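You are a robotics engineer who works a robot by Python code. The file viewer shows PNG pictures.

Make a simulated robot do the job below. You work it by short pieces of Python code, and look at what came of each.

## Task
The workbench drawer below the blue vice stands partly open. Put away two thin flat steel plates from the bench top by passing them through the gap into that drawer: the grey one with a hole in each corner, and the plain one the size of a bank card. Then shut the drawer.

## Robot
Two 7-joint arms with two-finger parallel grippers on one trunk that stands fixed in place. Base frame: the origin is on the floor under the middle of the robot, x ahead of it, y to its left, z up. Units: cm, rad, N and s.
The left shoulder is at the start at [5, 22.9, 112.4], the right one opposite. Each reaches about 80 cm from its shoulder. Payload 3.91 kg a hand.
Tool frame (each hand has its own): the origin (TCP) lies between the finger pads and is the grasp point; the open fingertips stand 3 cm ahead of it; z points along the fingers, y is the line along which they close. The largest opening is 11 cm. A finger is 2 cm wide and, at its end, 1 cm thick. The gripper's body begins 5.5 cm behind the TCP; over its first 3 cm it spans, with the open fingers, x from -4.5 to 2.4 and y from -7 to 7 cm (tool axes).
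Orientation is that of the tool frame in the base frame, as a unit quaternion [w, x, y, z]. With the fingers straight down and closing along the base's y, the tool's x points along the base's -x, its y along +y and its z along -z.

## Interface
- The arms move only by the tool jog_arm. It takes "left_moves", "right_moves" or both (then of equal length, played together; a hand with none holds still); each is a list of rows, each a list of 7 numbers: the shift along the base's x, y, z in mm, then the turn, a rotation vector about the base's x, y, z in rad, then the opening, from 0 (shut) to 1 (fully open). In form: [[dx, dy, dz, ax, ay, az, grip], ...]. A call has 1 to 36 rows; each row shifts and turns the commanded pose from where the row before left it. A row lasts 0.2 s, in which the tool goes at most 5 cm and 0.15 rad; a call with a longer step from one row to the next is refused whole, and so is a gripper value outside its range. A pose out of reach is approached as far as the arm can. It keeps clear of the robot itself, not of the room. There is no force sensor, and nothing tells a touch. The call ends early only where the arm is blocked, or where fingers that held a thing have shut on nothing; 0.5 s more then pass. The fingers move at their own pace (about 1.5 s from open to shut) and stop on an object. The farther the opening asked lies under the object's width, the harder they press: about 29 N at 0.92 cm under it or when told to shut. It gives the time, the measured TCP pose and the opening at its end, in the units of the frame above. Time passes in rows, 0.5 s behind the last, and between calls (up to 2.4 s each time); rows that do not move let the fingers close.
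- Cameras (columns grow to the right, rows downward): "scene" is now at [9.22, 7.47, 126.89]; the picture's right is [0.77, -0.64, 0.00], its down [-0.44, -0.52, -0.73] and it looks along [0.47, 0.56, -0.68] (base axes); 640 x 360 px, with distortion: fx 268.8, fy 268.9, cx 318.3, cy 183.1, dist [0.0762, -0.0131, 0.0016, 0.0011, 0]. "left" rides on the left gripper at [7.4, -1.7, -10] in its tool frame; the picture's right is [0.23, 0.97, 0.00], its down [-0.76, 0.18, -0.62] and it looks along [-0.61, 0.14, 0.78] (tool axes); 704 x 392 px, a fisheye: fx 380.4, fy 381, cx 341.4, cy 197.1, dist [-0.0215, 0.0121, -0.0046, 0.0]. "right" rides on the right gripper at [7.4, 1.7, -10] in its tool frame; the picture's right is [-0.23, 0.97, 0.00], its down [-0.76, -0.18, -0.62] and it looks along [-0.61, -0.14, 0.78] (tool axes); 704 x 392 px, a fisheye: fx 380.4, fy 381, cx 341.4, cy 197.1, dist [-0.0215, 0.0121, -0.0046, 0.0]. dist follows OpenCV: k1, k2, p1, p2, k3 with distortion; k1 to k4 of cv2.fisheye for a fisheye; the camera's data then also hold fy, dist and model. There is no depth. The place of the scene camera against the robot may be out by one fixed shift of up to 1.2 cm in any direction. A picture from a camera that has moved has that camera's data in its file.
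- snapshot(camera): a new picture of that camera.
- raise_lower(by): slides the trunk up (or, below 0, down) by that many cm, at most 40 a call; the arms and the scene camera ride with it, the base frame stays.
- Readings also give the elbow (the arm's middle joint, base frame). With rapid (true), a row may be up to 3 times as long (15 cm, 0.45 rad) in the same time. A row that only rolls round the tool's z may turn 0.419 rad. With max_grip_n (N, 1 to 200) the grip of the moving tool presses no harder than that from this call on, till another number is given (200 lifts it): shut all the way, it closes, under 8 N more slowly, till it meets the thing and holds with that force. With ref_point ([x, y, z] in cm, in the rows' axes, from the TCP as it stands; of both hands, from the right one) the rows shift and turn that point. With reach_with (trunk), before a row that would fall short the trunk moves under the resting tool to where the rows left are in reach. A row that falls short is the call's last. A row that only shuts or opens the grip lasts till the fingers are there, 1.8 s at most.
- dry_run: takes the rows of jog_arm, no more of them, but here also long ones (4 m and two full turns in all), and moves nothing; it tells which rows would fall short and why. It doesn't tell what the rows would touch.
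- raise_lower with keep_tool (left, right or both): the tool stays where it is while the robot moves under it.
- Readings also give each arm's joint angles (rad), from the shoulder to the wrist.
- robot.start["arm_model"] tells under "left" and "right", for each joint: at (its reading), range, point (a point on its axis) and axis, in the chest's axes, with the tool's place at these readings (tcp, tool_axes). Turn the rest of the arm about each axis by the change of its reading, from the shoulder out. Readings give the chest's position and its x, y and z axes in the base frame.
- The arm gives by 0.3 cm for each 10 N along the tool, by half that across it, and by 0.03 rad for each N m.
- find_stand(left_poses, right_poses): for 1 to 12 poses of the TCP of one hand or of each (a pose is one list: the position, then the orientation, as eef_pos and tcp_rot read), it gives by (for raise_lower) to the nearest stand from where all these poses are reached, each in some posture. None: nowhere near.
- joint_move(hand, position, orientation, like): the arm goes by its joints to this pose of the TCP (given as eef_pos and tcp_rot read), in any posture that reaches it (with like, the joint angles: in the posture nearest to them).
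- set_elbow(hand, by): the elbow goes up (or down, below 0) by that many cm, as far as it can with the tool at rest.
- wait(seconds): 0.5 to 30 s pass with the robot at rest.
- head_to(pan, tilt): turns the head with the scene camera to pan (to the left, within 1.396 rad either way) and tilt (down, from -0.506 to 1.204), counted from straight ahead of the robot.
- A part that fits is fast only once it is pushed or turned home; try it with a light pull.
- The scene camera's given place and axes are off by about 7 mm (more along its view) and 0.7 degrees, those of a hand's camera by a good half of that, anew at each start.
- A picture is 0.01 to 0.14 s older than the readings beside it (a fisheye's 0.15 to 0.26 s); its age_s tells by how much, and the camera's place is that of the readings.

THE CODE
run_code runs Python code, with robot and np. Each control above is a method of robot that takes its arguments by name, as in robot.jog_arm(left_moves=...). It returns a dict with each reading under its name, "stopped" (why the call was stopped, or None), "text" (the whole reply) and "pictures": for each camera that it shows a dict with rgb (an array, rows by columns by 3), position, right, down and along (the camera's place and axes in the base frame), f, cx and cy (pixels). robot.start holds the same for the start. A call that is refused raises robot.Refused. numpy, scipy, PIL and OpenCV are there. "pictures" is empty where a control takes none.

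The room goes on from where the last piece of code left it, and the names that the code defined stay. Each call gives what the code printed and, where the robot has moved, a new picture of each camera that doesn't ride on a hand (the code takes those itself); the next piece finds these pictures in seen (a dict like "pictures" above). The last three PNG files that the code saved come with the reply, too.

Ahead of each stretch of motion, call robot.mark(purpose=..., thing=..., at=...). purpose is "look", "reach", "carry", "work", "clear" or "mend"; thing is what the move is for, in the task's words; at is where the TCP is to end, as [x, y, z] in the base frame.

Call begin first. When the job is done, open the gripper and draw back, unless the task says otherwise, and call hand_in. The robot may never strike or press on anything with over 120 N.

Request:
begin()

```text
The code runs in /workdir/runs/start0.
time_s: 0.0
left_eef_pos: [39.03, 45.19, 108.71]
left_tcp_rot: [0.001, 0.0, 1.0, 0.001]
left_gripper_width: 11.0
left_joint angles: [-0.243, 1.962, 0.412, 1.689, 1.967, -1.665, 0.267]
left_elbow: [9.8, 51.25, 124.47]
right_eef_pos: [41.01, 7.04, 106.98]
right_tcp_rot: [0.0, 0.0, 1.0, 0.0]
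right_gripper_width: 10.98
right_joint angles: [1.571, -0.044, -1.127, 1.428, 1.503, -2.011, 1.454]
right_elbow: [35.83, -19.8, 113.4]
trunk travel left (down, up): [-34.4, 15.9]
chest position: [-0.04, -0.12, 112.41]
chest axes: [[1.0, 0.0, 0.0], [0.0, 1.0, 0.0], [0.0, 0.0, 1.0]]
head pan, tilt: [0.871, 0.75]
at 0 s; pictures: scene
```

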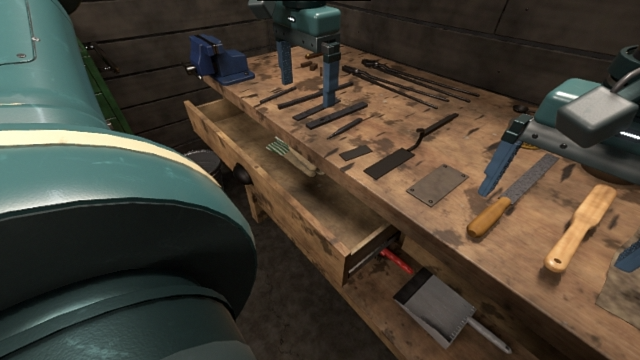

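```python
import numpy as np, cv2
from PIL import Image
print(robot.start.keys())
print(robot.start['text'])
print(robot.start['arm_model'])
P={}
for c in ['scene','left','right']:
    r=robot.snapshot(camera=c)
    p=r['pictures'][c]
    P[c]=p
    print(c,{k:v for k,v in p.items() if k!='rgb'})
    im=Image.fromarray(p['rgb']); im=im.resize((im.width*2,im.height*2),Image.LANCZOS); im.save(f'{c}0.png')
```

```text
dict_keys(['stopped', 'text', 'time_s', 'left_eef_pos', 'left_tcp_rot', 'left_gripper_width', 'left_joint angles', 'left_elbow', 'right_eef_pos', 'right_tcp_rot', 'right_gripper_width', 'right_joint angles', 'right_elbow', 'trunk travel left (down, up)', 'chest position', 'chest axes', 'head pan, tilt', 'pictures', 'arm_model'])
time_s: 0.0
left_eef_pos: [39.03, 45.19, 108.71]
left_tcp_rot: [0.001, 0.0, 1.0, 0.001]
left_gripper_width: 11.0
left_joint angles: [-0.243, 1.962, 0.412, 1.689, 1.967, -1.665, 0.267]
left_elbow: [9.8, 51.25, 124.47]
right_eef_pos: [41.01, 7.04, 106.98]
right_tcp_rot: [0.0, 0.0, 1.0, 0.0]
right_gripper_width: 10.98
right_joint angles: [1.571, -0.044, -1.127, 1.428, 1.503, -2.011, 1.454]
right_elbow: [35.83, -19.8, 113.4]
trunk travel left (down, up): [-34.4, 15.9]
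chest position: [-0.04, -0.12, 112.41]
chest axes: [[1.0, 0.0, 0.0], [0.0, 1.0, 0.0], [0.0, 0.0, 1.0]]
head pan, tilt: [0.871, 0.75]
{'left': {'at': [-0.2433, 1.96227, 0.41277, 1.69035, 1.96681, -1.66487, 0.26738], 'range': [[-1.15192, 2.96706], [-0.40143, 2.56563], [-2.56563, 2.56563], [0.03491, 2.51327], [-2.86234, 2.86234], [-2.00713, 2.00713], [-3.00197, 3.00197]], 'point': [[5.0, 16.46, 0.0], [5.0, 22.9, 0.0], [5.85, 31.5, 3.44], [9.81, 51.25, 11.76], [19.44, 50.53, 13.43], [39.03, 45.18, 15.35], [39.03, 45.18, 9.85]], 'axis': [[0.0, -1.0, 0.0], [0.9706, 0.0, -0.2409], [-0.0919, -0.9244, -0.3703], [0.1853, 0.3494, -0.9184], [-0.9604, 0.2622, -0.0941], [-0.2633, -0.9647, -0.0002], [-0.0001, -0.0002, 1.0]], 'slides': [False, False, False, False, False, False, False], 'tcp': [39.04, 45.19, -3.65], 'tool_axes': [[-1.0, -0.0009, -0.0001], [-0.0009, 1.0, 0.0002], [0.0001, 0.0002, -1.0]]}, 'right': {'at': [1.5708, -0.04328, -1.12678, 1.42716, 1.50308, -2.00992, 1.45456], 'range': [[-1.15192, 2.96706], [-0.40143, 2.56563], [-2.56563, 2.56563], [0.03491, 2.51327], [-2.86234, 2.86234], [-2.00713, 2.00713], [-3.00197, 3.00197]], 'point': [[5.0, -16.46, 0.0], [5.0, -22.9, 0.0], [14.29, -22.5, 0.0], [35.89, -19.76, 0.86], [38.88, -11.3, 4.82], [41.01, 7.04, 13.49], [41.01, 7.04, 7.99]], 'axis': [[0.0, -1.0, 0.0], [0.0, 0.0, -1.0], [0.9991, 0.0432, 0.0], [0.0186, -0.4292, 0.903], [0.1044, 0.899, 0.4252], [0.9933, -0.1153, -0.0002], [-0.0002, 0.0, -1.0]], 'slides': [False, False, False, False, False, False, False], 'tcp': [41.01, 7.04, -5.51], 'tool_axes': [[-1.0, -0.0008, 0.0002], [-0.0008, 1.0, 0.0], [-0.0002, 0.0, -1.0]]}}
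scene {'position': array([  9.22,   7.47, 126.89]), 'right': array([ 0.7651, -0.6439,  0.    ]), 'down': array([-0.439 , -0.5216, -0.7316]), 'along': array([ 0.4711,  0.5597, -0.6818]), 'f': 268.8, 'cx': 318.3, 'cy': 183.1, 'fy': 268.9, 'dist': array([ 0.0762, -0.0131,  0.0016,  0.0011,  0.    ]), 'model': 'radial', 'age_s': 0.106}
left {'position': array([ 31.61,  43.48, 118.8 ]), 'right': array([-2.288e-01,  9.734e-01,  3.000e-04]), 'down': array([0.761 , 0.1786, 0.6237]), 'along': array([ 0.6072,  0.143 , -0.7816]), 'f': 380.4, 'cx': 341.4, 'cy': 197.1, 'fy': 381.0, 'dist': array([-0.0215,  0.0121, -0.0046,  0.    ]), 'model': 'fisheye', 'age_s': 0.24}
right {'position': array([ 33.78,   8.76, 116.95]), 'right': array([ 0.227 ,  0.9739, -0.0014]), 'down': array([ 0.7616, -0.1766,  0.6235]), 'along': array([ 0.607 , -0.1426, -0.7818]), 'f': 380.4, 'cx': 341.4, 'cy': 197.1, 'fy': 381.0, 'dist': array([-0.0215,  0.0121, -0.0046,  0.    ]), 'model': 'fisheye', 'age_s': 0.165}
at 0 s; pictures: scene0.png, left0.png, right0.png
```

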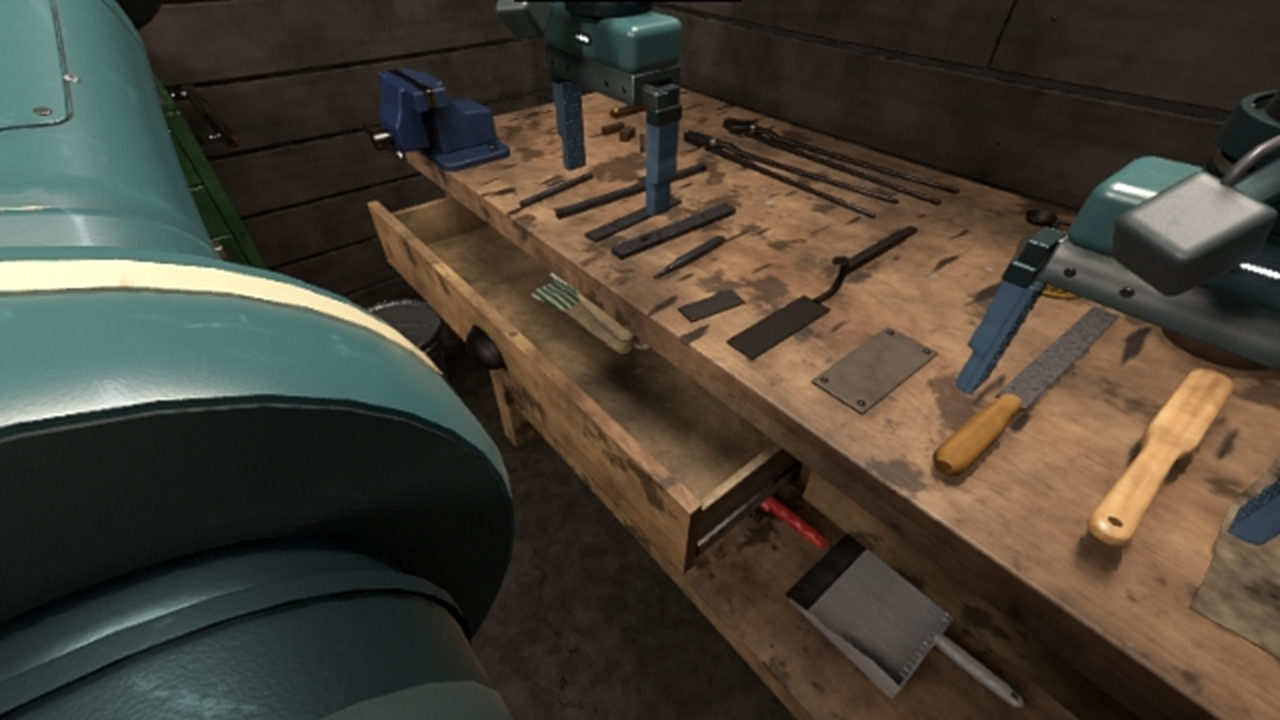

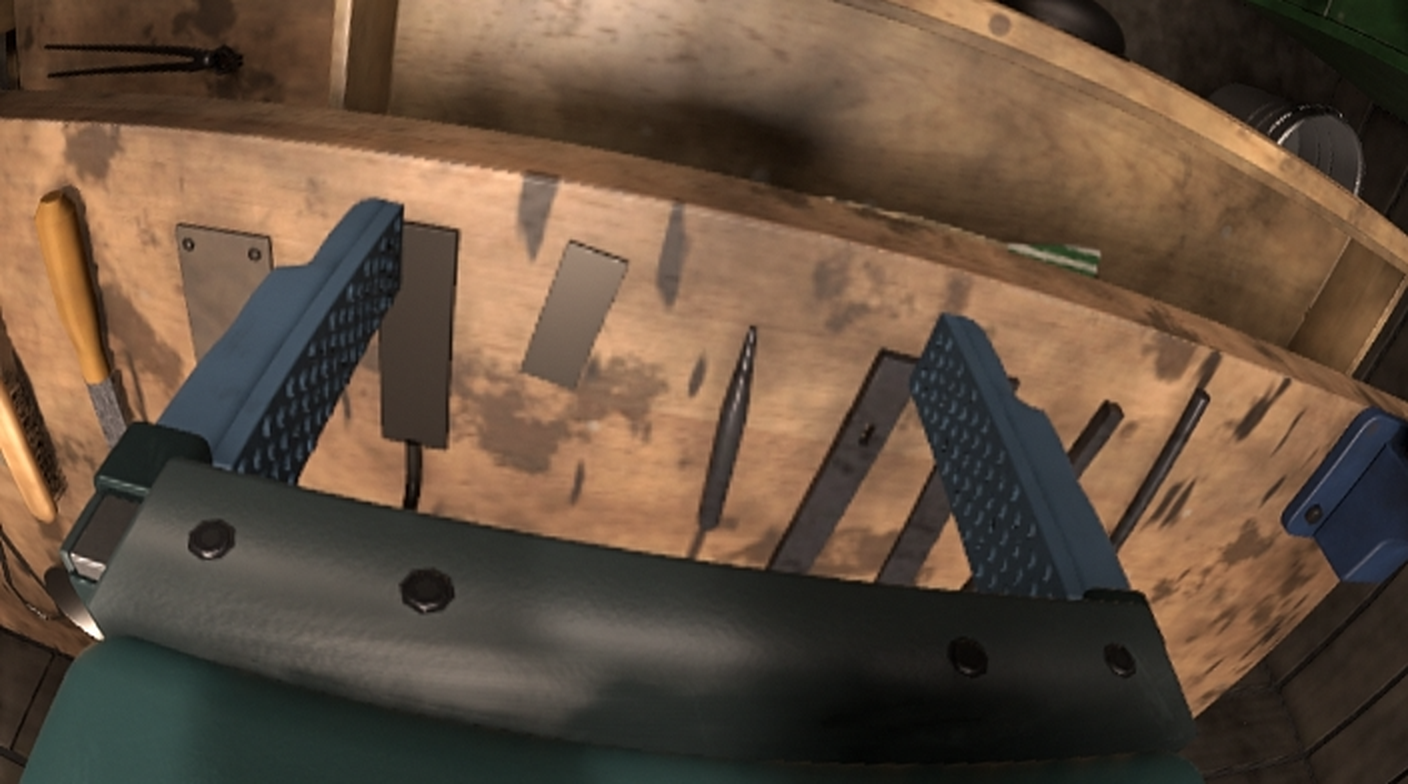

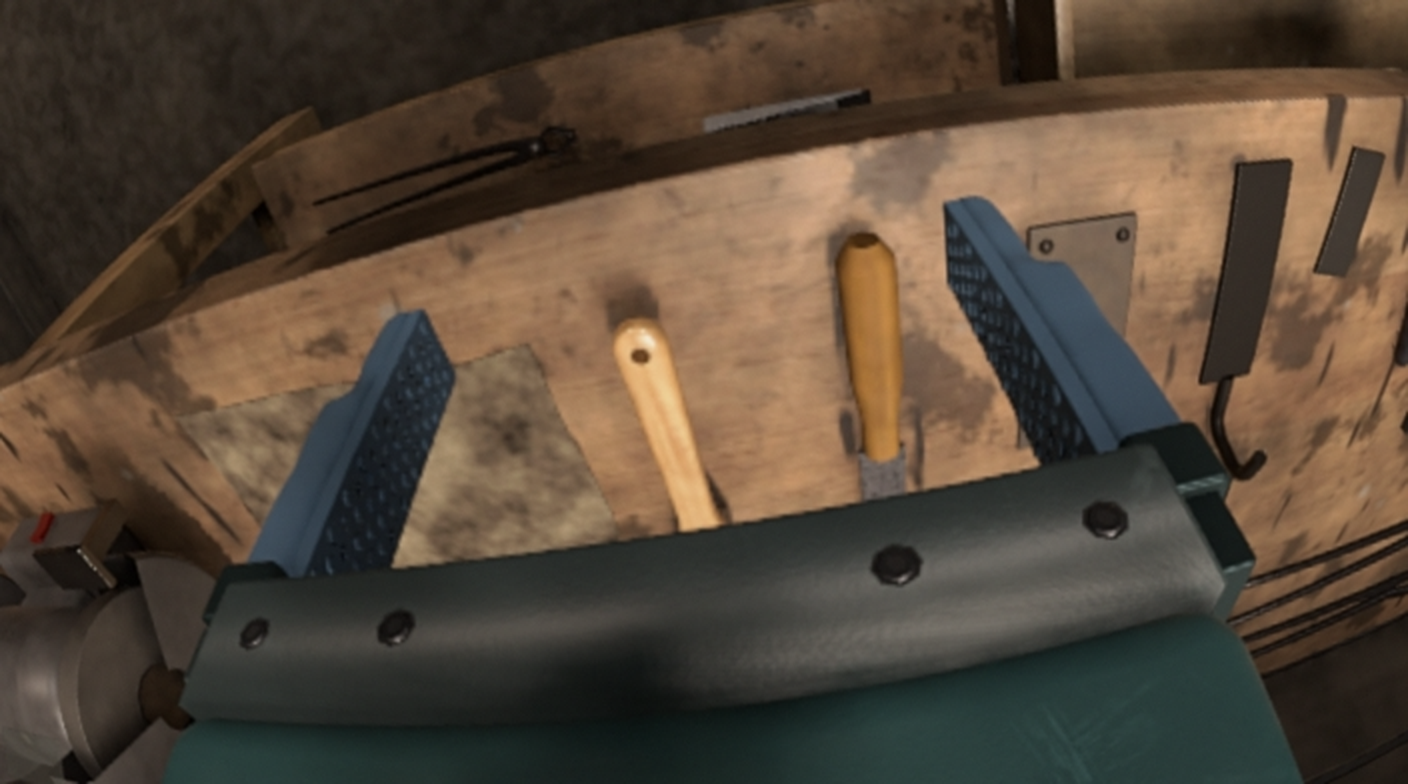

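```python
def ray(p,u,v):
    K=np.array([[p['f'],0,p['cx']],[0,p['fy'],p['cy']],[0,0,1.]])
    pt=np.array([[[u,v]]],dtype=np.float64)
    if p['model']=='fisheye':
        x,y=cv2.fisheye.undistortPoints(pt,K,np.array(p['dist'],float))[0,0]
    else:
        x,y=cv2.undistortPointsIter(pt,K,np.array(p['dist'],float),None,None,(3,100,1e-9))[0,0]
    d=x*np.array(p['right'])+y*np.array(p['down'])+np.array(p['along'])
    return np.array(p['position'],float),d/np.linalg.norm(d)
def proj(p,X):
    X=np.atleast_2d(np.array(X,float))-p['position']
    R=np.array([p['right'],p['down'],p['along']])
    Xc=(X@R.T).reshape(-1,1,3)
    K=np.array([[p['f'],0,p['cx']],[0,p['fy'],p['cy']],[0,0,1.]])
    if p['model']=='fisheye':
        uv,_=cv2.fisheye.projectPoints(Xc,np.zeros(3),np.zeros(3),K,np.array(p['dist'],float))
    else:
        uv,_=cv2.projectPoints(Xc,np.zeros(3),np.zeros(3),K,np.array(p['dist'],float))
    return uv.reshape(-1,2)
def onz(p,u,v,z):
    o,d=ray(p,u,v); return o+d*(z-o[2])/d[2]
def onx(p,u,v,x):
    o,d=ray(p,u,v); return o+d*(x-o[0])/d[0]
def tri(obs):
    A=np.zeros((3,3));b=np.zeros(3);R=[]
    for p,u,v in obs:
        o,d=ray(p,u,v);M=np.eye(3)-np.outer(d,d);A+=M;b+=M@o;R.append((o,M))
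    X=np.linalg.solve(A,b)
    return X,[float(np.linalg.norm(M@(X-o))) for o,M in R]
def crop(p,x0,y0,x1,y1,s,name,gain=1.0,step=10):
    a=p['rgb'][y0:y1,x0:x1].astype(float)
    a=np.clip(255*(a/255)**(1/gain),0,255).astype(np.uint8)
    a=cv2.resize(a,None,fx=s,fy=s,interpolation=cv2.INTER_CUBIC)
    a=np.ascontiguousarray(a)
    for x in range((x0//step+1)*step,x1,step):
        X=int((x-x0+0.5)*s); cv2.line(a,(X,0),(X,7),(0,255,255),1); cv2.putText(a,str(x),(X-12,19),0,0.35,(0,255,255),1)
    for y in range((y0//step+1)*step,y1,step):
        Y=int((y-y0+0.5)*s); cv2.line(a,(0,Y),(7,Y),(0,255,255),1); cv2.putText(a,str(y),(9,Y+4),0,0.35,(0,255,255),1)
    Image.fromarray(a).save(name)
np.set_printoptions(precision=2,suppress=True)
crop(P['scene'],320,120,480,230,8,'a.png',1.4)
crop(P['left'],70,70,330,240,5,'b.png',1.2)
crop(P['right'],490,30,704,210,5,'c.png',1.2)
```

```text
at 0 s; pictures: a.png, b.png, c.png
```

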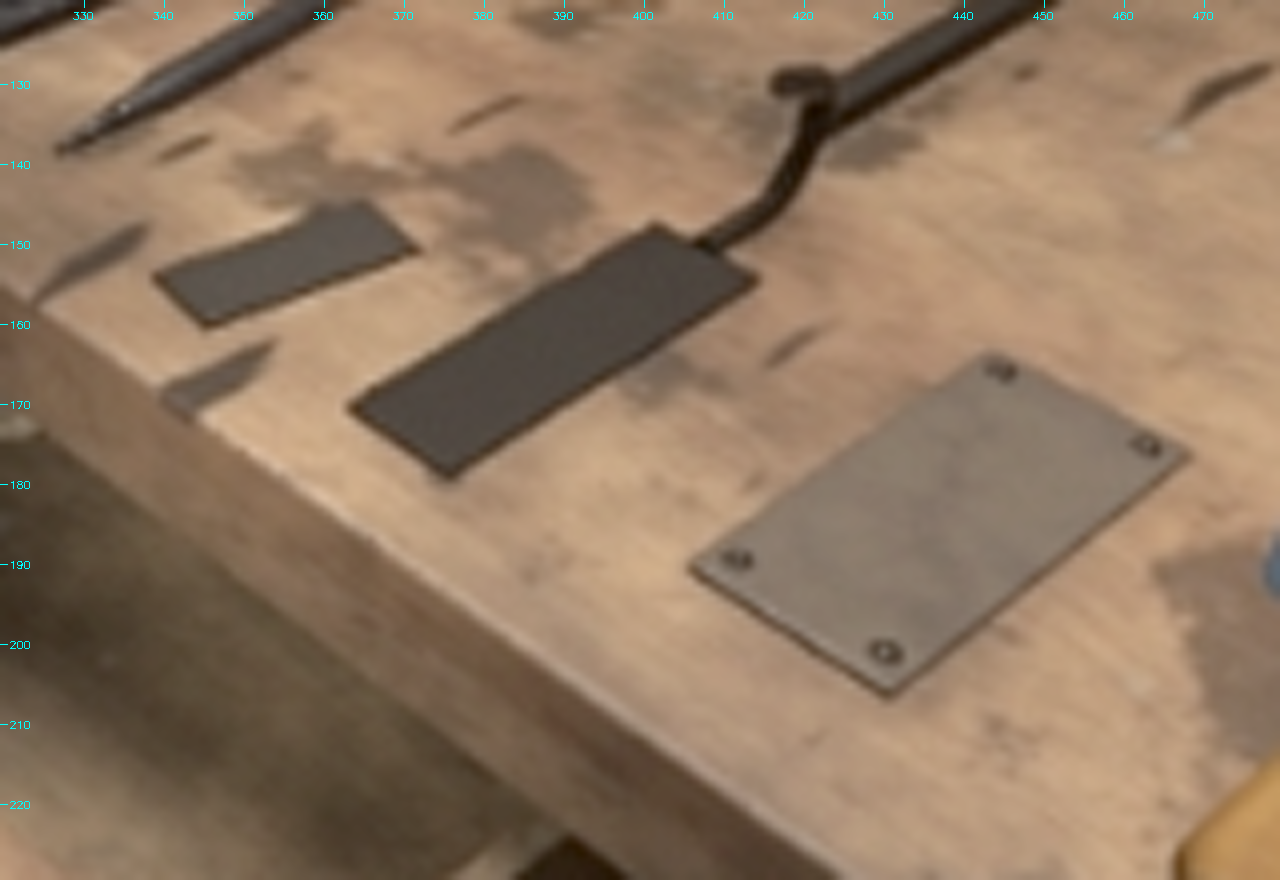

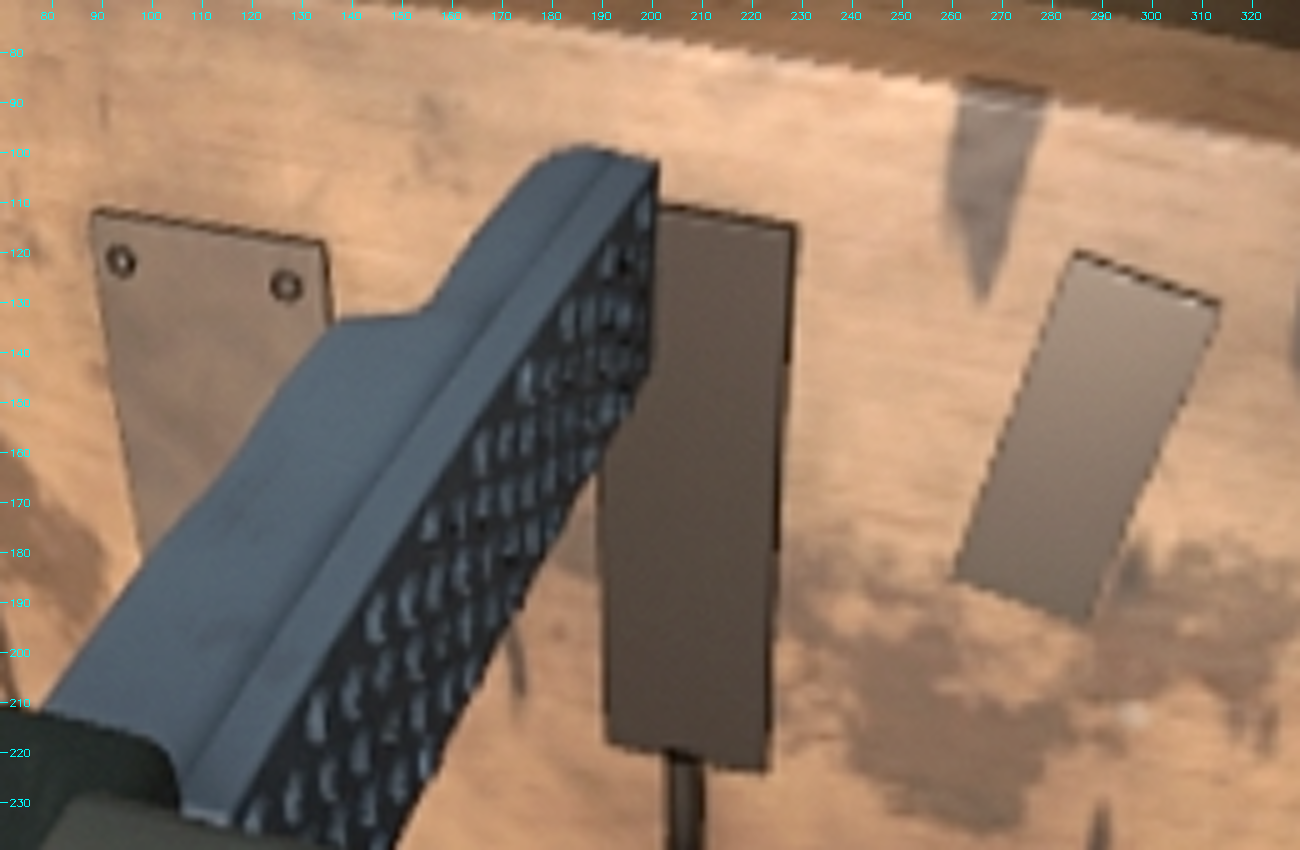

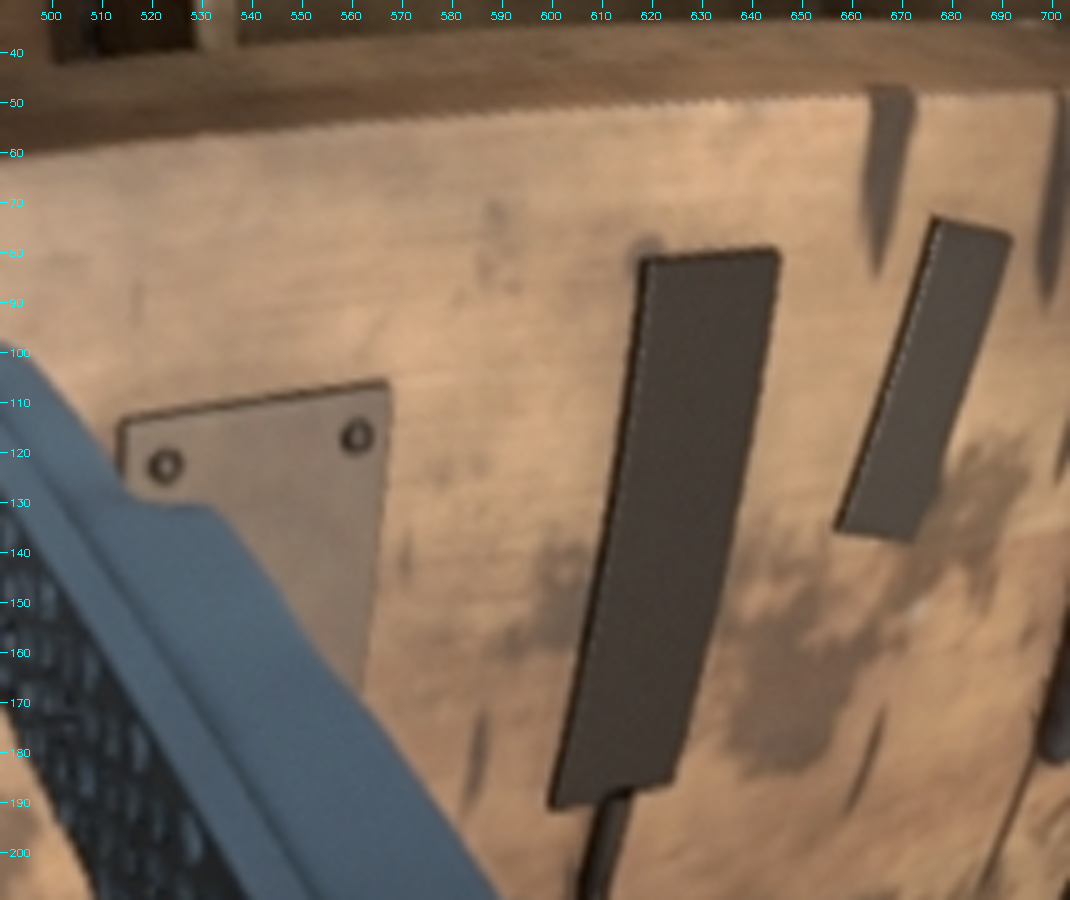

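```python
S,L,R=P['scene'],P['left'],P['right']
pts={
'card_nr':[(S,345.3,160.4),(L,284.6,120.2),(R,676.3,73)],
'card_nl':[(S,338.6,153.8),(L,314,130),(R,692.5,76.5)],
'card_fr':[(S,372,150.6),(L,260.5,185.2),(R,657,135.5)],
'card_fl':[(S,364.5,144.2),(L,287.5,194.5),(R,672.5,138)],
'dark_nl':[(S,362.8,170.2),(L,229,114.6),(R,645.5,79)],
'dark_nr':[(S,375.5,179.5),(R,617.8,81)],
'dark_fl':[(S,401.5,147.2),(L,223.5,224),(R,624.5,186)],
'dark_fr':[(S,414.5,154.3),(L,190.8,218),(R,599.5,191.6)],
'h_nl':[(S,405.6,190.3),(L,134.7,118),(R,567.3,106)],
'h_nr':[(S,430.6,206.3),(L,87.8,111.6),(R,513.8,113.4)],
'hole_nl':[(S,411.6,189.3),(L,126.8,126.6),(R,560.9,116.9)],
'hole_nr':[(S,430.1,201),(L,93.8,121.6),(R,522.7,122.7)],
'white':[(S,367,139.5),(L,296.5,212.5),(R,673,151.5)],
}
for k,o in pts.items():
    X,e=tri(o)
    print(k,X,np.array(e), tri(o[1:])[0] if len(o)>2 else '')
```

```text
card_nr [48.12 42.34 86.87] [0.91 0.56 0.42] [48.33 42.01 87.41]
card_nl [48.53 45.22 87.05] [0.89 0.5  0.48] [48.7  44.88 87.64]
card_fr [55.98 40.88 87.02] [0.94 0.62 0.34] [56.15 40.63 87.53]
card_fl [56.57 43.9  87.1 ] [0.99 0.59 0.43] [56.76 43.59 87.61]
dark_nl [48.43 36.99 87.13] [0.9  0.54 0.43] [48.63 36.75 87.67]
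dark_nr [50.08 35.14 84.26] [0.34 0.34] 
dark_fl [62.47 37.02 87.23] [0.89 0.56 0.35] [62.59 36.87 87.72]
dark_fr [62.39 33.04 87.3 ] [0.94 0.61 0.34] [62.56 32.88 87.78]
h_nl [50.49 26.8  87.11] [0.88 0.52 0.42] [50.64 26.68 87.68]
h_nr [50.43 20.87 87.21] [0.9  0.57 0.39] [50.57 20.81 87.83]
hole_nl [51.38 25.97 87.46] [0.92 0.56 0.4 ] [51.56 25.84 88.02]
hole_nr [51.41 21.7  87.44] [0.92 0.57 0.41] [51.54 21.64 88.07]
white [59.03 45.23 86.78] [0.98 0.64 0.36] [59.22 44.92 87.25]
at 0 s; pictures: none, as the robot has not moved
```

```python
crop(S,170,80,420,300,5,'a.png',1.6)
crop(S,230,20,500,160,5,'b.png',1.5)
crop(L,330,0,704,230,4,'c.png',1.4,20)
```

```text
at 0 s; pictures: a.png, b.png, c.png
```

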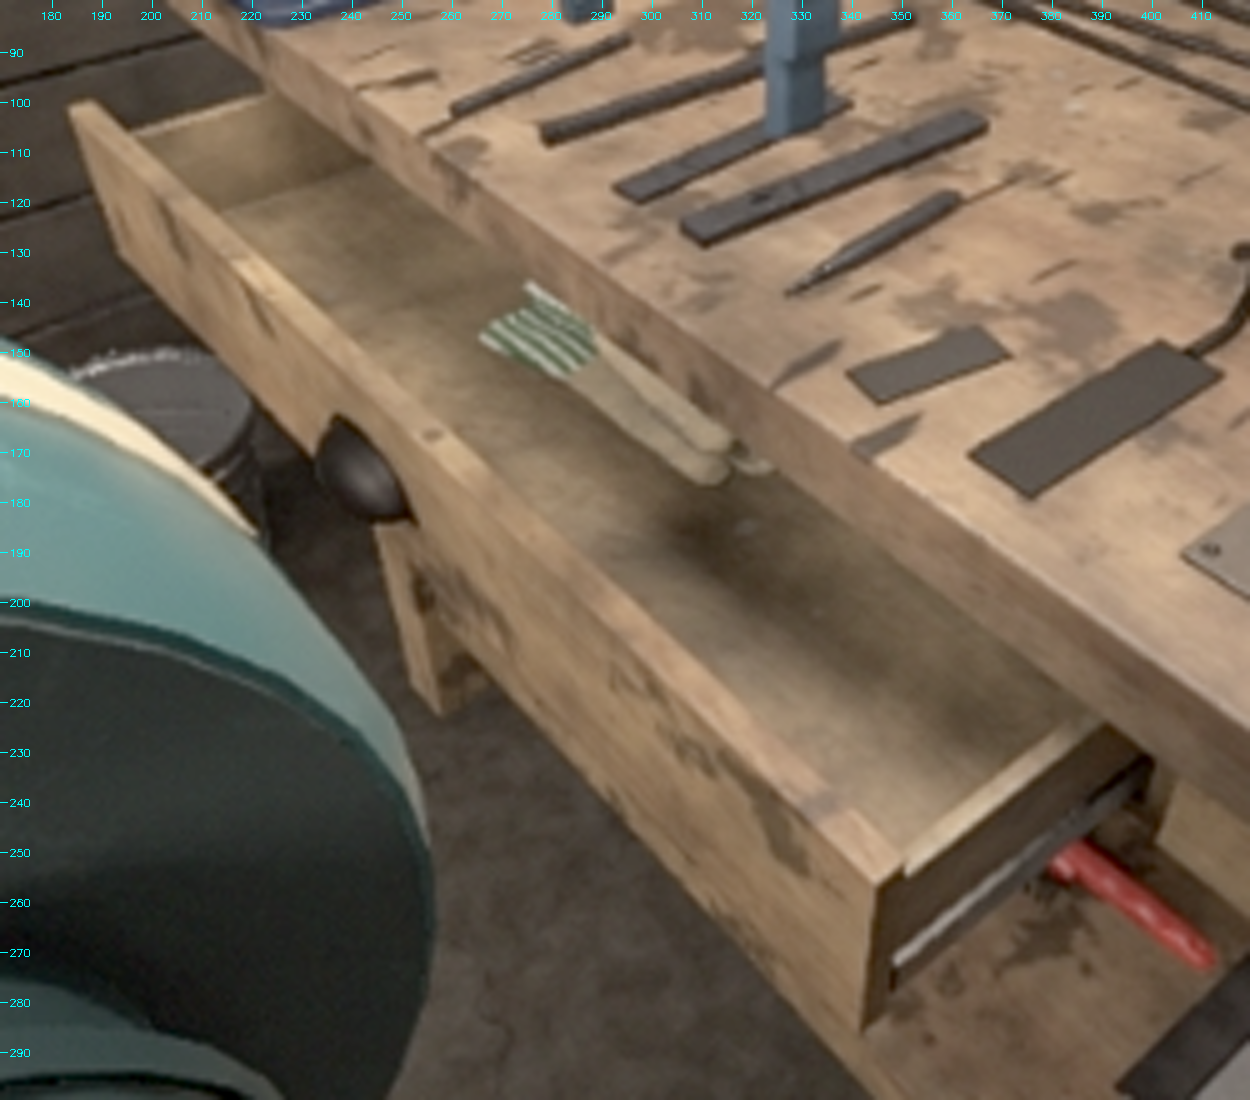

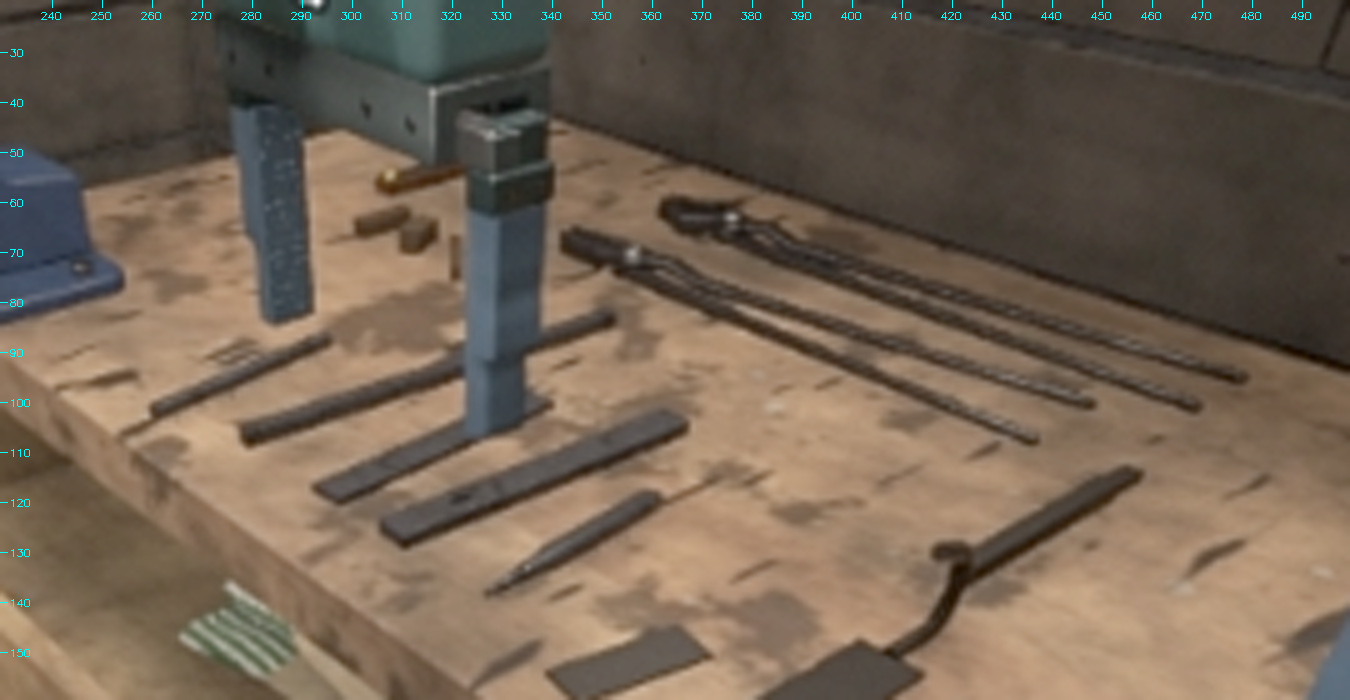

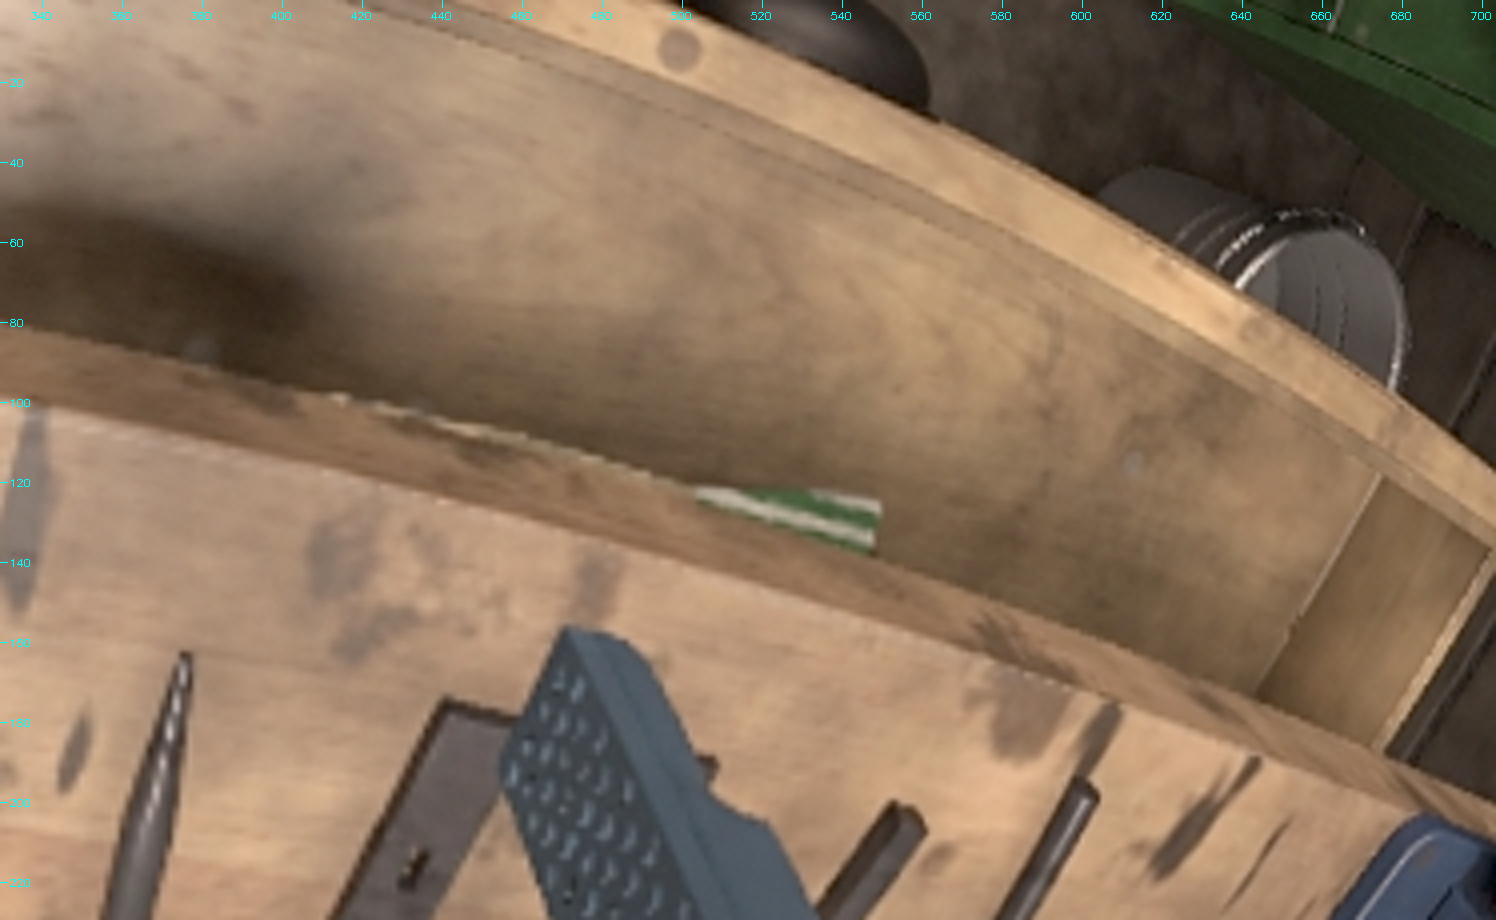

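```python
from scipy.spatial.transform import Rotation as Rot
def q2R(q): return Rot.from_quat([q[1],q[2],q[3],q[0]]).as_matrix()
def R2q(M):
    q=Rot.from_matrix(M).as_quat(); return [q[3],q[0],q[1],q[2]]
st=robot.start
def fingerpts(r,h):
    p=np.array(r[h+'_eef_pos']);M=q2R(r[h+'_tcp_rot']);w=r[h+'_gripper_width']/2
    out=[]
    for sy in(-1,1):
        for (x,y) in[(-1,0),(1,0),(1,1),(-1,1)]:
            out.append(p+M@np.array([x,sy*(w+y),3]))
    return np.array(out)
def cropov(p,x0,y0,x1,y1,s,name,polys,gain=1.3,step=10):
    crop(p,x0,y0,x1,y1,s,name,gain,step)
    a=np.array(Image.open(name))
    for pl in polys:
        uv=proj(p,pl); q=((uv-[x0,y0]+0.5)*s).astype(np.int32)
        cv2.polylines(a,[q.reshape(-1,1,2)],True,(255,0,0),1)
        for t in q: cv2.circle(a,tuple(int(i) for i in t),2,(255,255,0),-1)
    Image.fromarray(a).save(name)
fl=fingerpts(st,'left');fr=fingerpts(st,'right')
cropov(L,120,80,540,230,3,'a.png',[fl[:4],fl[4:]],step=20)
cropov(S,260,50,360,120,10,'b.png',[fl[:4],fl[4:]])
cropov(S,460,140,640,290,6,'c.png',[fr[:4],fr[4:]])
print(proj(L,fl),proj(S,fl),proj(S,fr),proj(R,fr))
```

```text
[[205.07 137.93]
 [207.36  94.08]
 [183.72  90.51]
 [182.89 134.13]
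 [455.89 186.85]
 [473.87 149.77]
 [493.59 155.04]
 [474.98 191.03]] [[334.61  97.69]
 [325.94 101.18]
 [329.86 103.3 ]
 [338.55  99.72]
 [296.6   77.93]
 [288.25  80.63]
 [285.25  78.98]
 [293.56  76.33]] [[618.67 240.23]
 [612.46 251.58]
 [627.31 259.16]
 [633.15 247.26]
 [496.84 181.05]
 [488.69 188.34]
 [480.13 183.93]
 [488.34 176.89]] [[224.65 184.68]
 [206.45 147.07]
 [186.6  152.4 ]
 [205.41 188.87]
 [478.19 135.85]
 [475.94  91.29]
 [499.93  87.79]
 [500.68 132.1 ]]
at 0 s; pictures: a.png, b.png, c.png
```

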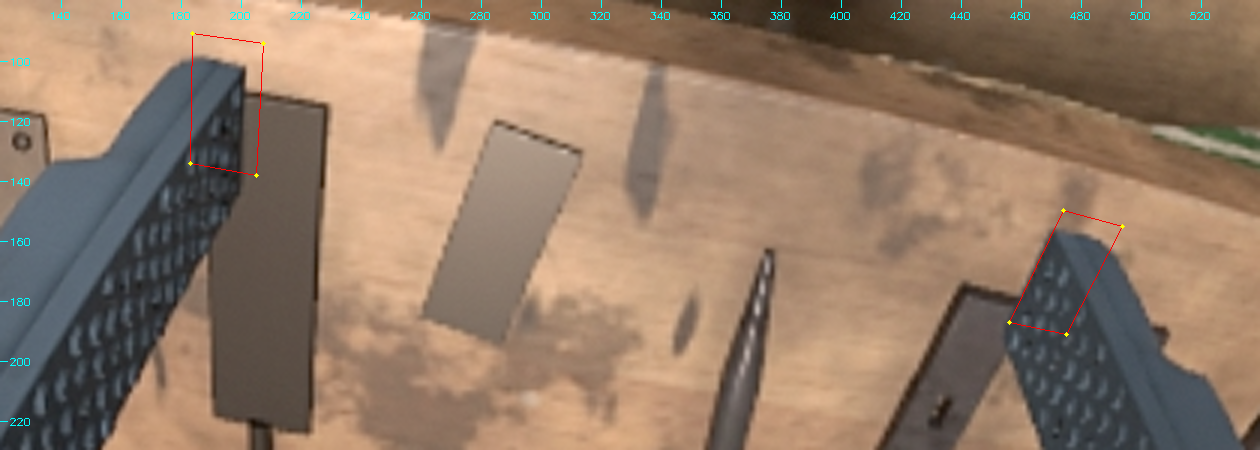

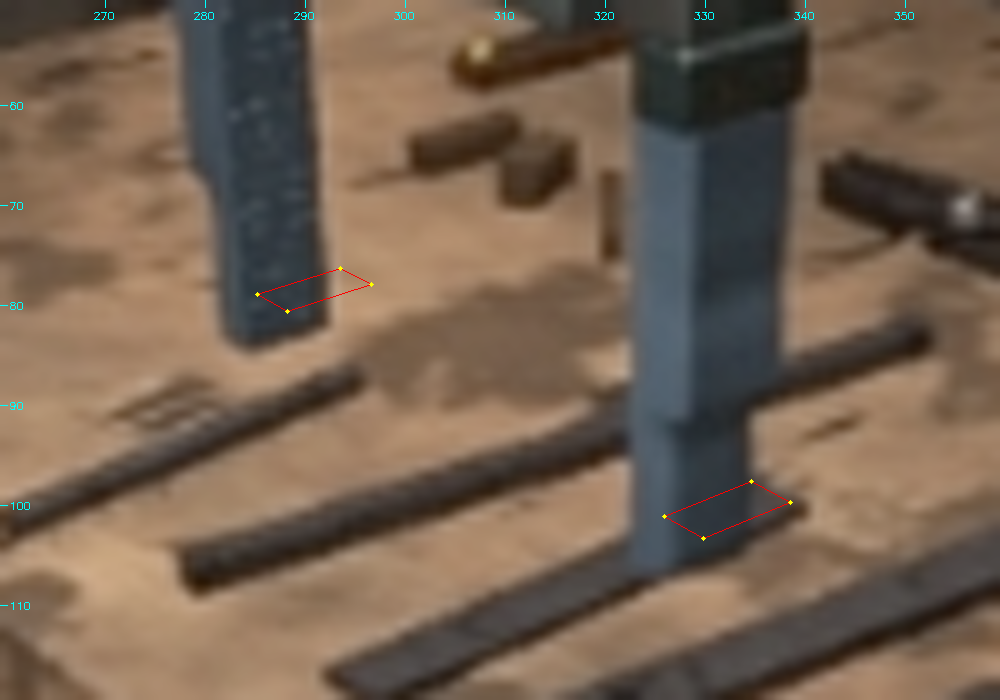

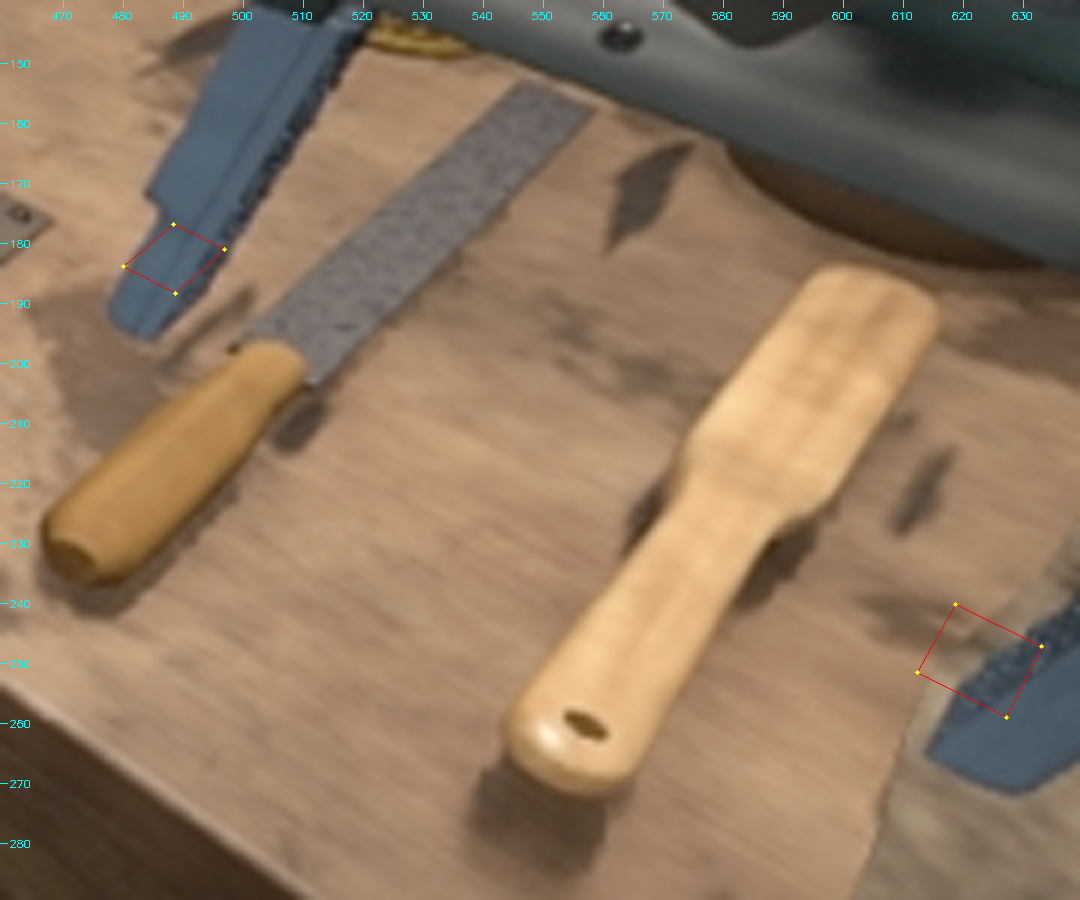

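```python
def multi(specs,name):
    ims=[]
    for sp in specs:
        crop(*sp[:6],'_t.jpg',*sp[6:]); ims.append(np.array(Image.open('_t.jpg')))
    H=max(i.shape[0] for i in ims)
    Image.fromarray(np.hstack([np.pad(i,((0,H-i.shape[0]),(0,4),(0,0))) for i in ims])).save(name)
multi([(L,150,85,230,165,8,1.6),(L,440,140,520,220,8,1.6)],'a.png')
multi([(R,165,140,245,220,8,1.6),(R,455,85,535,165,8,1.6)],'b.png')
multi([(L,150,0,230,80,7,1.6),(R,480,0,560,80,7,1.8)],'c.png')
```

```text
at 0 s; pictures: a.png, b.png, c.png
```

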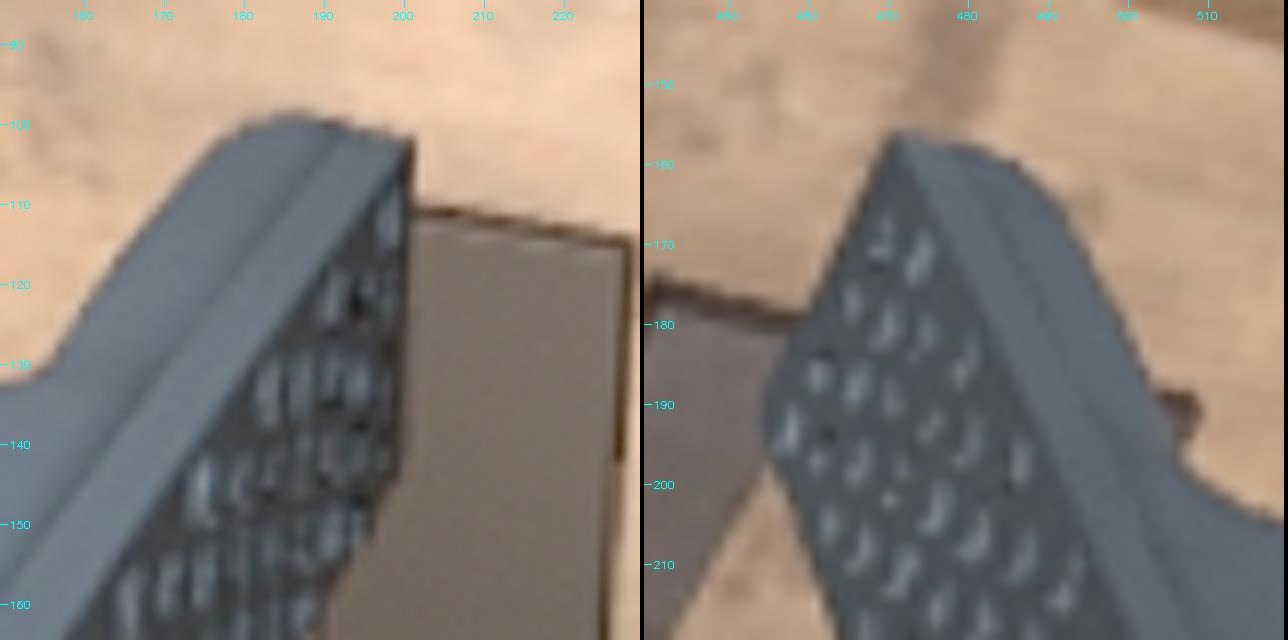

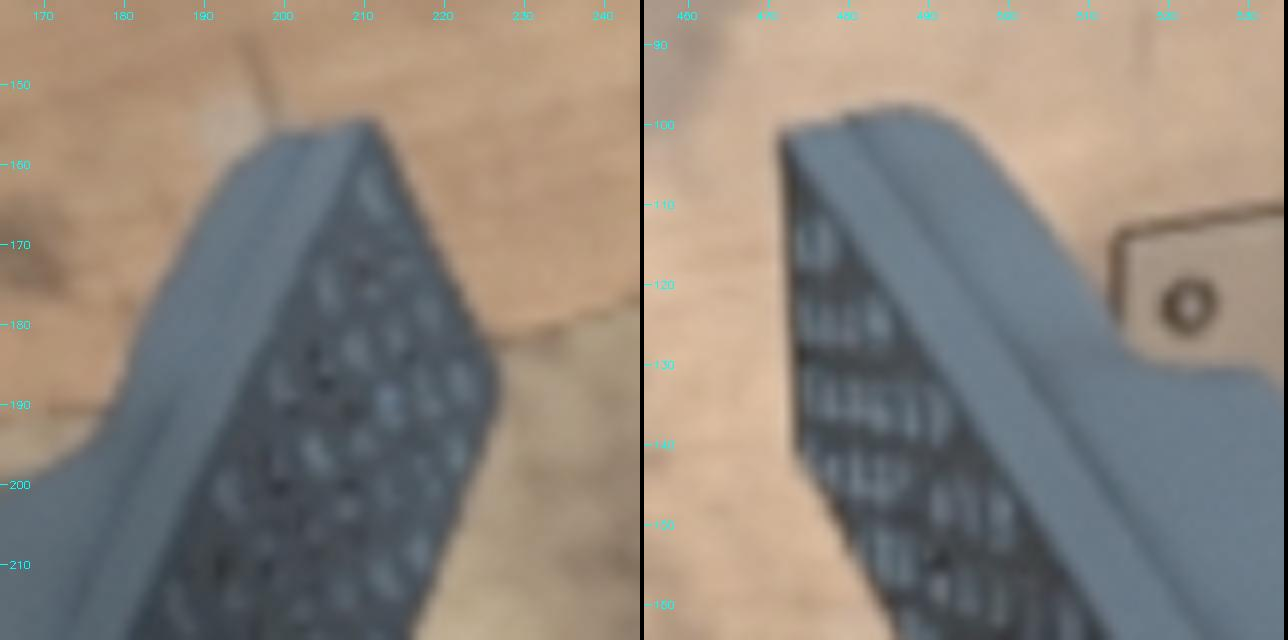

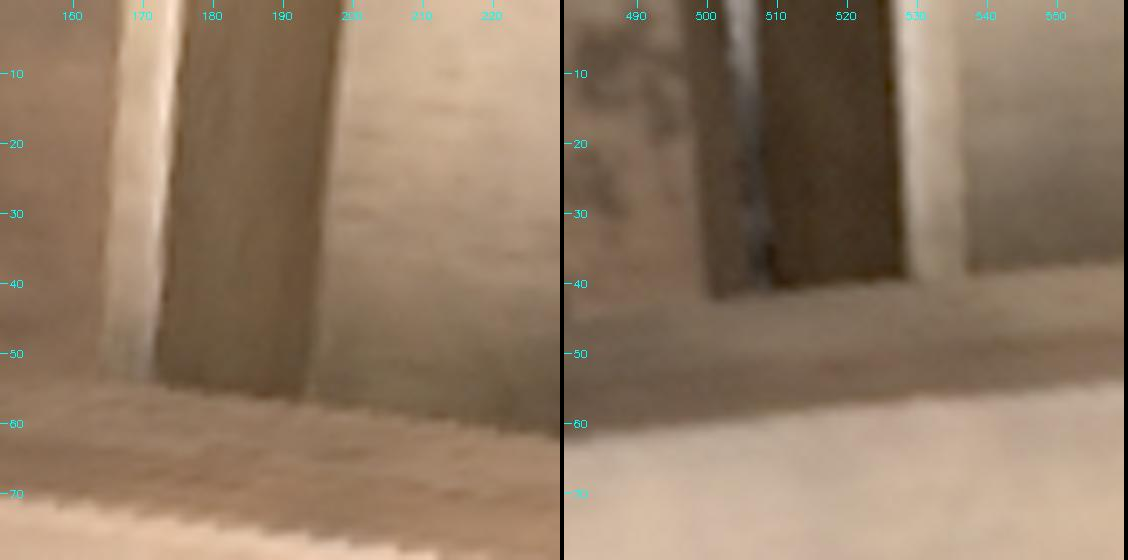

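```python
from scipy.optimize import least_squares
for c in P: P[c]['cam']=c
def corr(p,c):
    q=dict(p); M=np.array([p['right'],p['down'],p['along']]).T
    U,_,Vt=np.linalg.svd(M); M=U@Vt
    q['position']=np.array(p['position'])+M@c[:3]
    M2=M@Rot.from_rotvec(c[3:]).as_matrix()
    q['right'],q['down'],q['along']=M2.T
    return q
def toolpt(r,h,x,sy,z,y=0):
    return np.array(r[h+'_eef_pos'])+q2R(r[h+'_tcp_rot'])@np.array([x,sy*(r[h+'_gripper_width']/2+y),z])
# (pic, reading, hand, sx, sy, u, v, sigma)
fobs=[(L,st,'left',1,-1,201.3,101.5,.7),(L,st,'left',-1,-1,199.5,143.5,1.2),(L,st,'left',1,1,470.7,155.7,.7),(L,st,'left',-1,1,453.5,192.5,1.5),
(R,st,'right',1,-1,211,154,.7),(R,st,'right',-1,-1,227.8,188,1.5),(R,st,'right',1,1,471.2,100.7,.7),(R,st,'right',-1,1,473.3,141.5,1.2),
(S,st,'left',1,1,284.5,84.8,.7),(S,st,'left',-1,1,292.3,82,.7),(S,st,'left',1,-1,322.7,105.8,.8),(S,st,'right',1,1,484.7,196.5,.8),(S,st,'right',1,-1,613.5,264.5,1)]
pts['dark_nr']=[(S,375.5,179.5),(R,617.8,81)]
pts['punch']=[(S,326.5,138.3),(L,376,162.5)]
pts['spot_front']=[(S,256.2,166.3),(L,499.5,11.7)]
pts['spot_floor']=[(S,318.8,184.8),(L,379.5,87.3)]
pts['glove']=[(S,265.3,146.8),(L,549.7,124.8)]
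pts['rod']=[(S,260.2,101.5),(L,601,196.5)]
flat=['card_nr','card_nl','card_fr','card_fl','dark_nl','dark_nr','dark_fl','dark_fr','h_nl','h_nr','hole_nl','hole_nr']
cams=['scene','left','right']
def bundle(pts,fobs,flat,verbose=True):
    names=list(pts)
    x0=np.concatenate([np.zeros(18),[1,3,87.5]]+[tri(pts[k])[0] for k in names])
    def res(x):
        C={c:x[6*i:6*i+6] for i,c in enumerate(cams)}
        r=list(C['scene'][:3]/[.8,.8,1.0])+list(C['scene'][3:]/.01)
        for c in('left','right'): r+=list(C[c][:3]/[.25,.25,.35])+list(C[c][3:]/.005)
        r+=[(x[18]-1)/.04,(x[19]-3)/.05]
        cache={}
        def cp(p):
            if id(p) not in cache: cache[id(p)]=corr(p,C[p['cam']])
            return cache[id(p)]
        for p,rd,h,sx,sy,u,v,sg in fobs:
            r+=list((proj(cp(p),toolpt(rd,h,sx*x[18],sy,x[19]))[0]-[u,v])/(sg*1.5))
        for i,k in enumerate(names):
            X=x[21+3*i:24+3*i]
            for p,u,v in pts[k]: r+=list((proj(cp(p),X)[0]-[u,v])/.7)
            if k in flat: r.append((X[2]-x[20])/.06)
        return np.array(r)
    s=least_squares(res,x0,loss='soft_l1')
    x=s.x;cov=np.linalg.inv(s.jac.T@s.jac)
    C={c:x[6*i:6*i+6] for i,c in enumerate(cams)}
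    W={k:x[21+3*i:24+3*i] for i,k in enumerate(names)}
    if verbose:
        print('cost',s.cost,len(s.fun),len(x));
        for c in C: print(c,C[c][:3],np.degrees(C[c][3:]))
        print('finger',x[18:20],'ztop',x[20],np.sqrt(cov[20,20]))
        for k in W: print(k,W[k])
    return C,W,x[20]
C,W,zt=bundle(pts,fobs,flat)
Sc,Lc,Rc=[corr(P[c],C[c]) for c in cams]
zb=zt-0.15
print('edge',[onz(Lc,u,v,zb) for u,v in[(150,71.5),(210,79.5),(290,91.5),(600,173)]],[onz(Rc,u,v,zb) for u,v in[(490,61.5),(560,54.5),(660,48.5)]])
print('holed far',onz(Sc,443.5,162.8,zt),onz(Sc,468.8,176,zt))
zf=W['spot_front'][2]
print('front top',[onz(Sc,u,v,zf) for u,v in[(183.5,100.5),(188,99),(344.5,256.5),(350.5,251.5)]])
```

```text
cost 11.078762408049592 154 75
scene [ 0.68 -0.77  0.69] [ 0.28  0.07 -0.11]
left [ 0.17 -0.24  0.12] [0.08 0.03 0.11]
right [-0.01 -0.17 -0.59] [ 0.09  0.08 -0.04]
finger [0.97 3.  ] ztop 87.89297246796221 0.163617448632164
card_nr [47.73 42.18 87.87]
card_nl [48.18 45.03 87.91]
card_fr [55.53 40.81 87.88]
card_fl [56.14 43.75 87.9 ]
dark_nl [48.14 37.02 87.9 ]
dark_nr [48.08 33.06 87.89]
dark_fl [62.05 37.09 87.9 ]
dark_fr [62.06 33.16 87.9 ]
h_nl [50.18 26.99 87.85]
h_nr [50.18 21.14 87.86]
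hole_nl [51.22 26.2  87.94]
hole_nr [51.24 21.97 87.93]
white [58.55 45.05 87.61]
punch [49.95 51.38 88.45]
spot_front [33.34 60.08 82.39]
spot_floor [48.64 52.87 71.75]
glove [46.73 79.91 71.86]
rod [47.51 79.88 88.48]
edge [array([45.02, 28.89, 87.74]), array([45.02, 34.91, 87.74]), array([44.89, 42.22, 87.74]), array([44.9 , 78.1 , 87.74])] [array([44.85, 18.97, 87.74]), array([44.91, 25.92, 87.74]), array([44.88, 38.9 , 87.74])]
holed far [64.24 27.   87.89] [64.16 21.07 87.89]
front top [array([ 32.74, 108.51,  82.39]), array([ 34.39, 108.72,  82.39]), array([32.28, 26.04, 82.39]), array([33.92, 26.08, 82.39])]
at 0 s; pictures: none, as the robot has not moved
```

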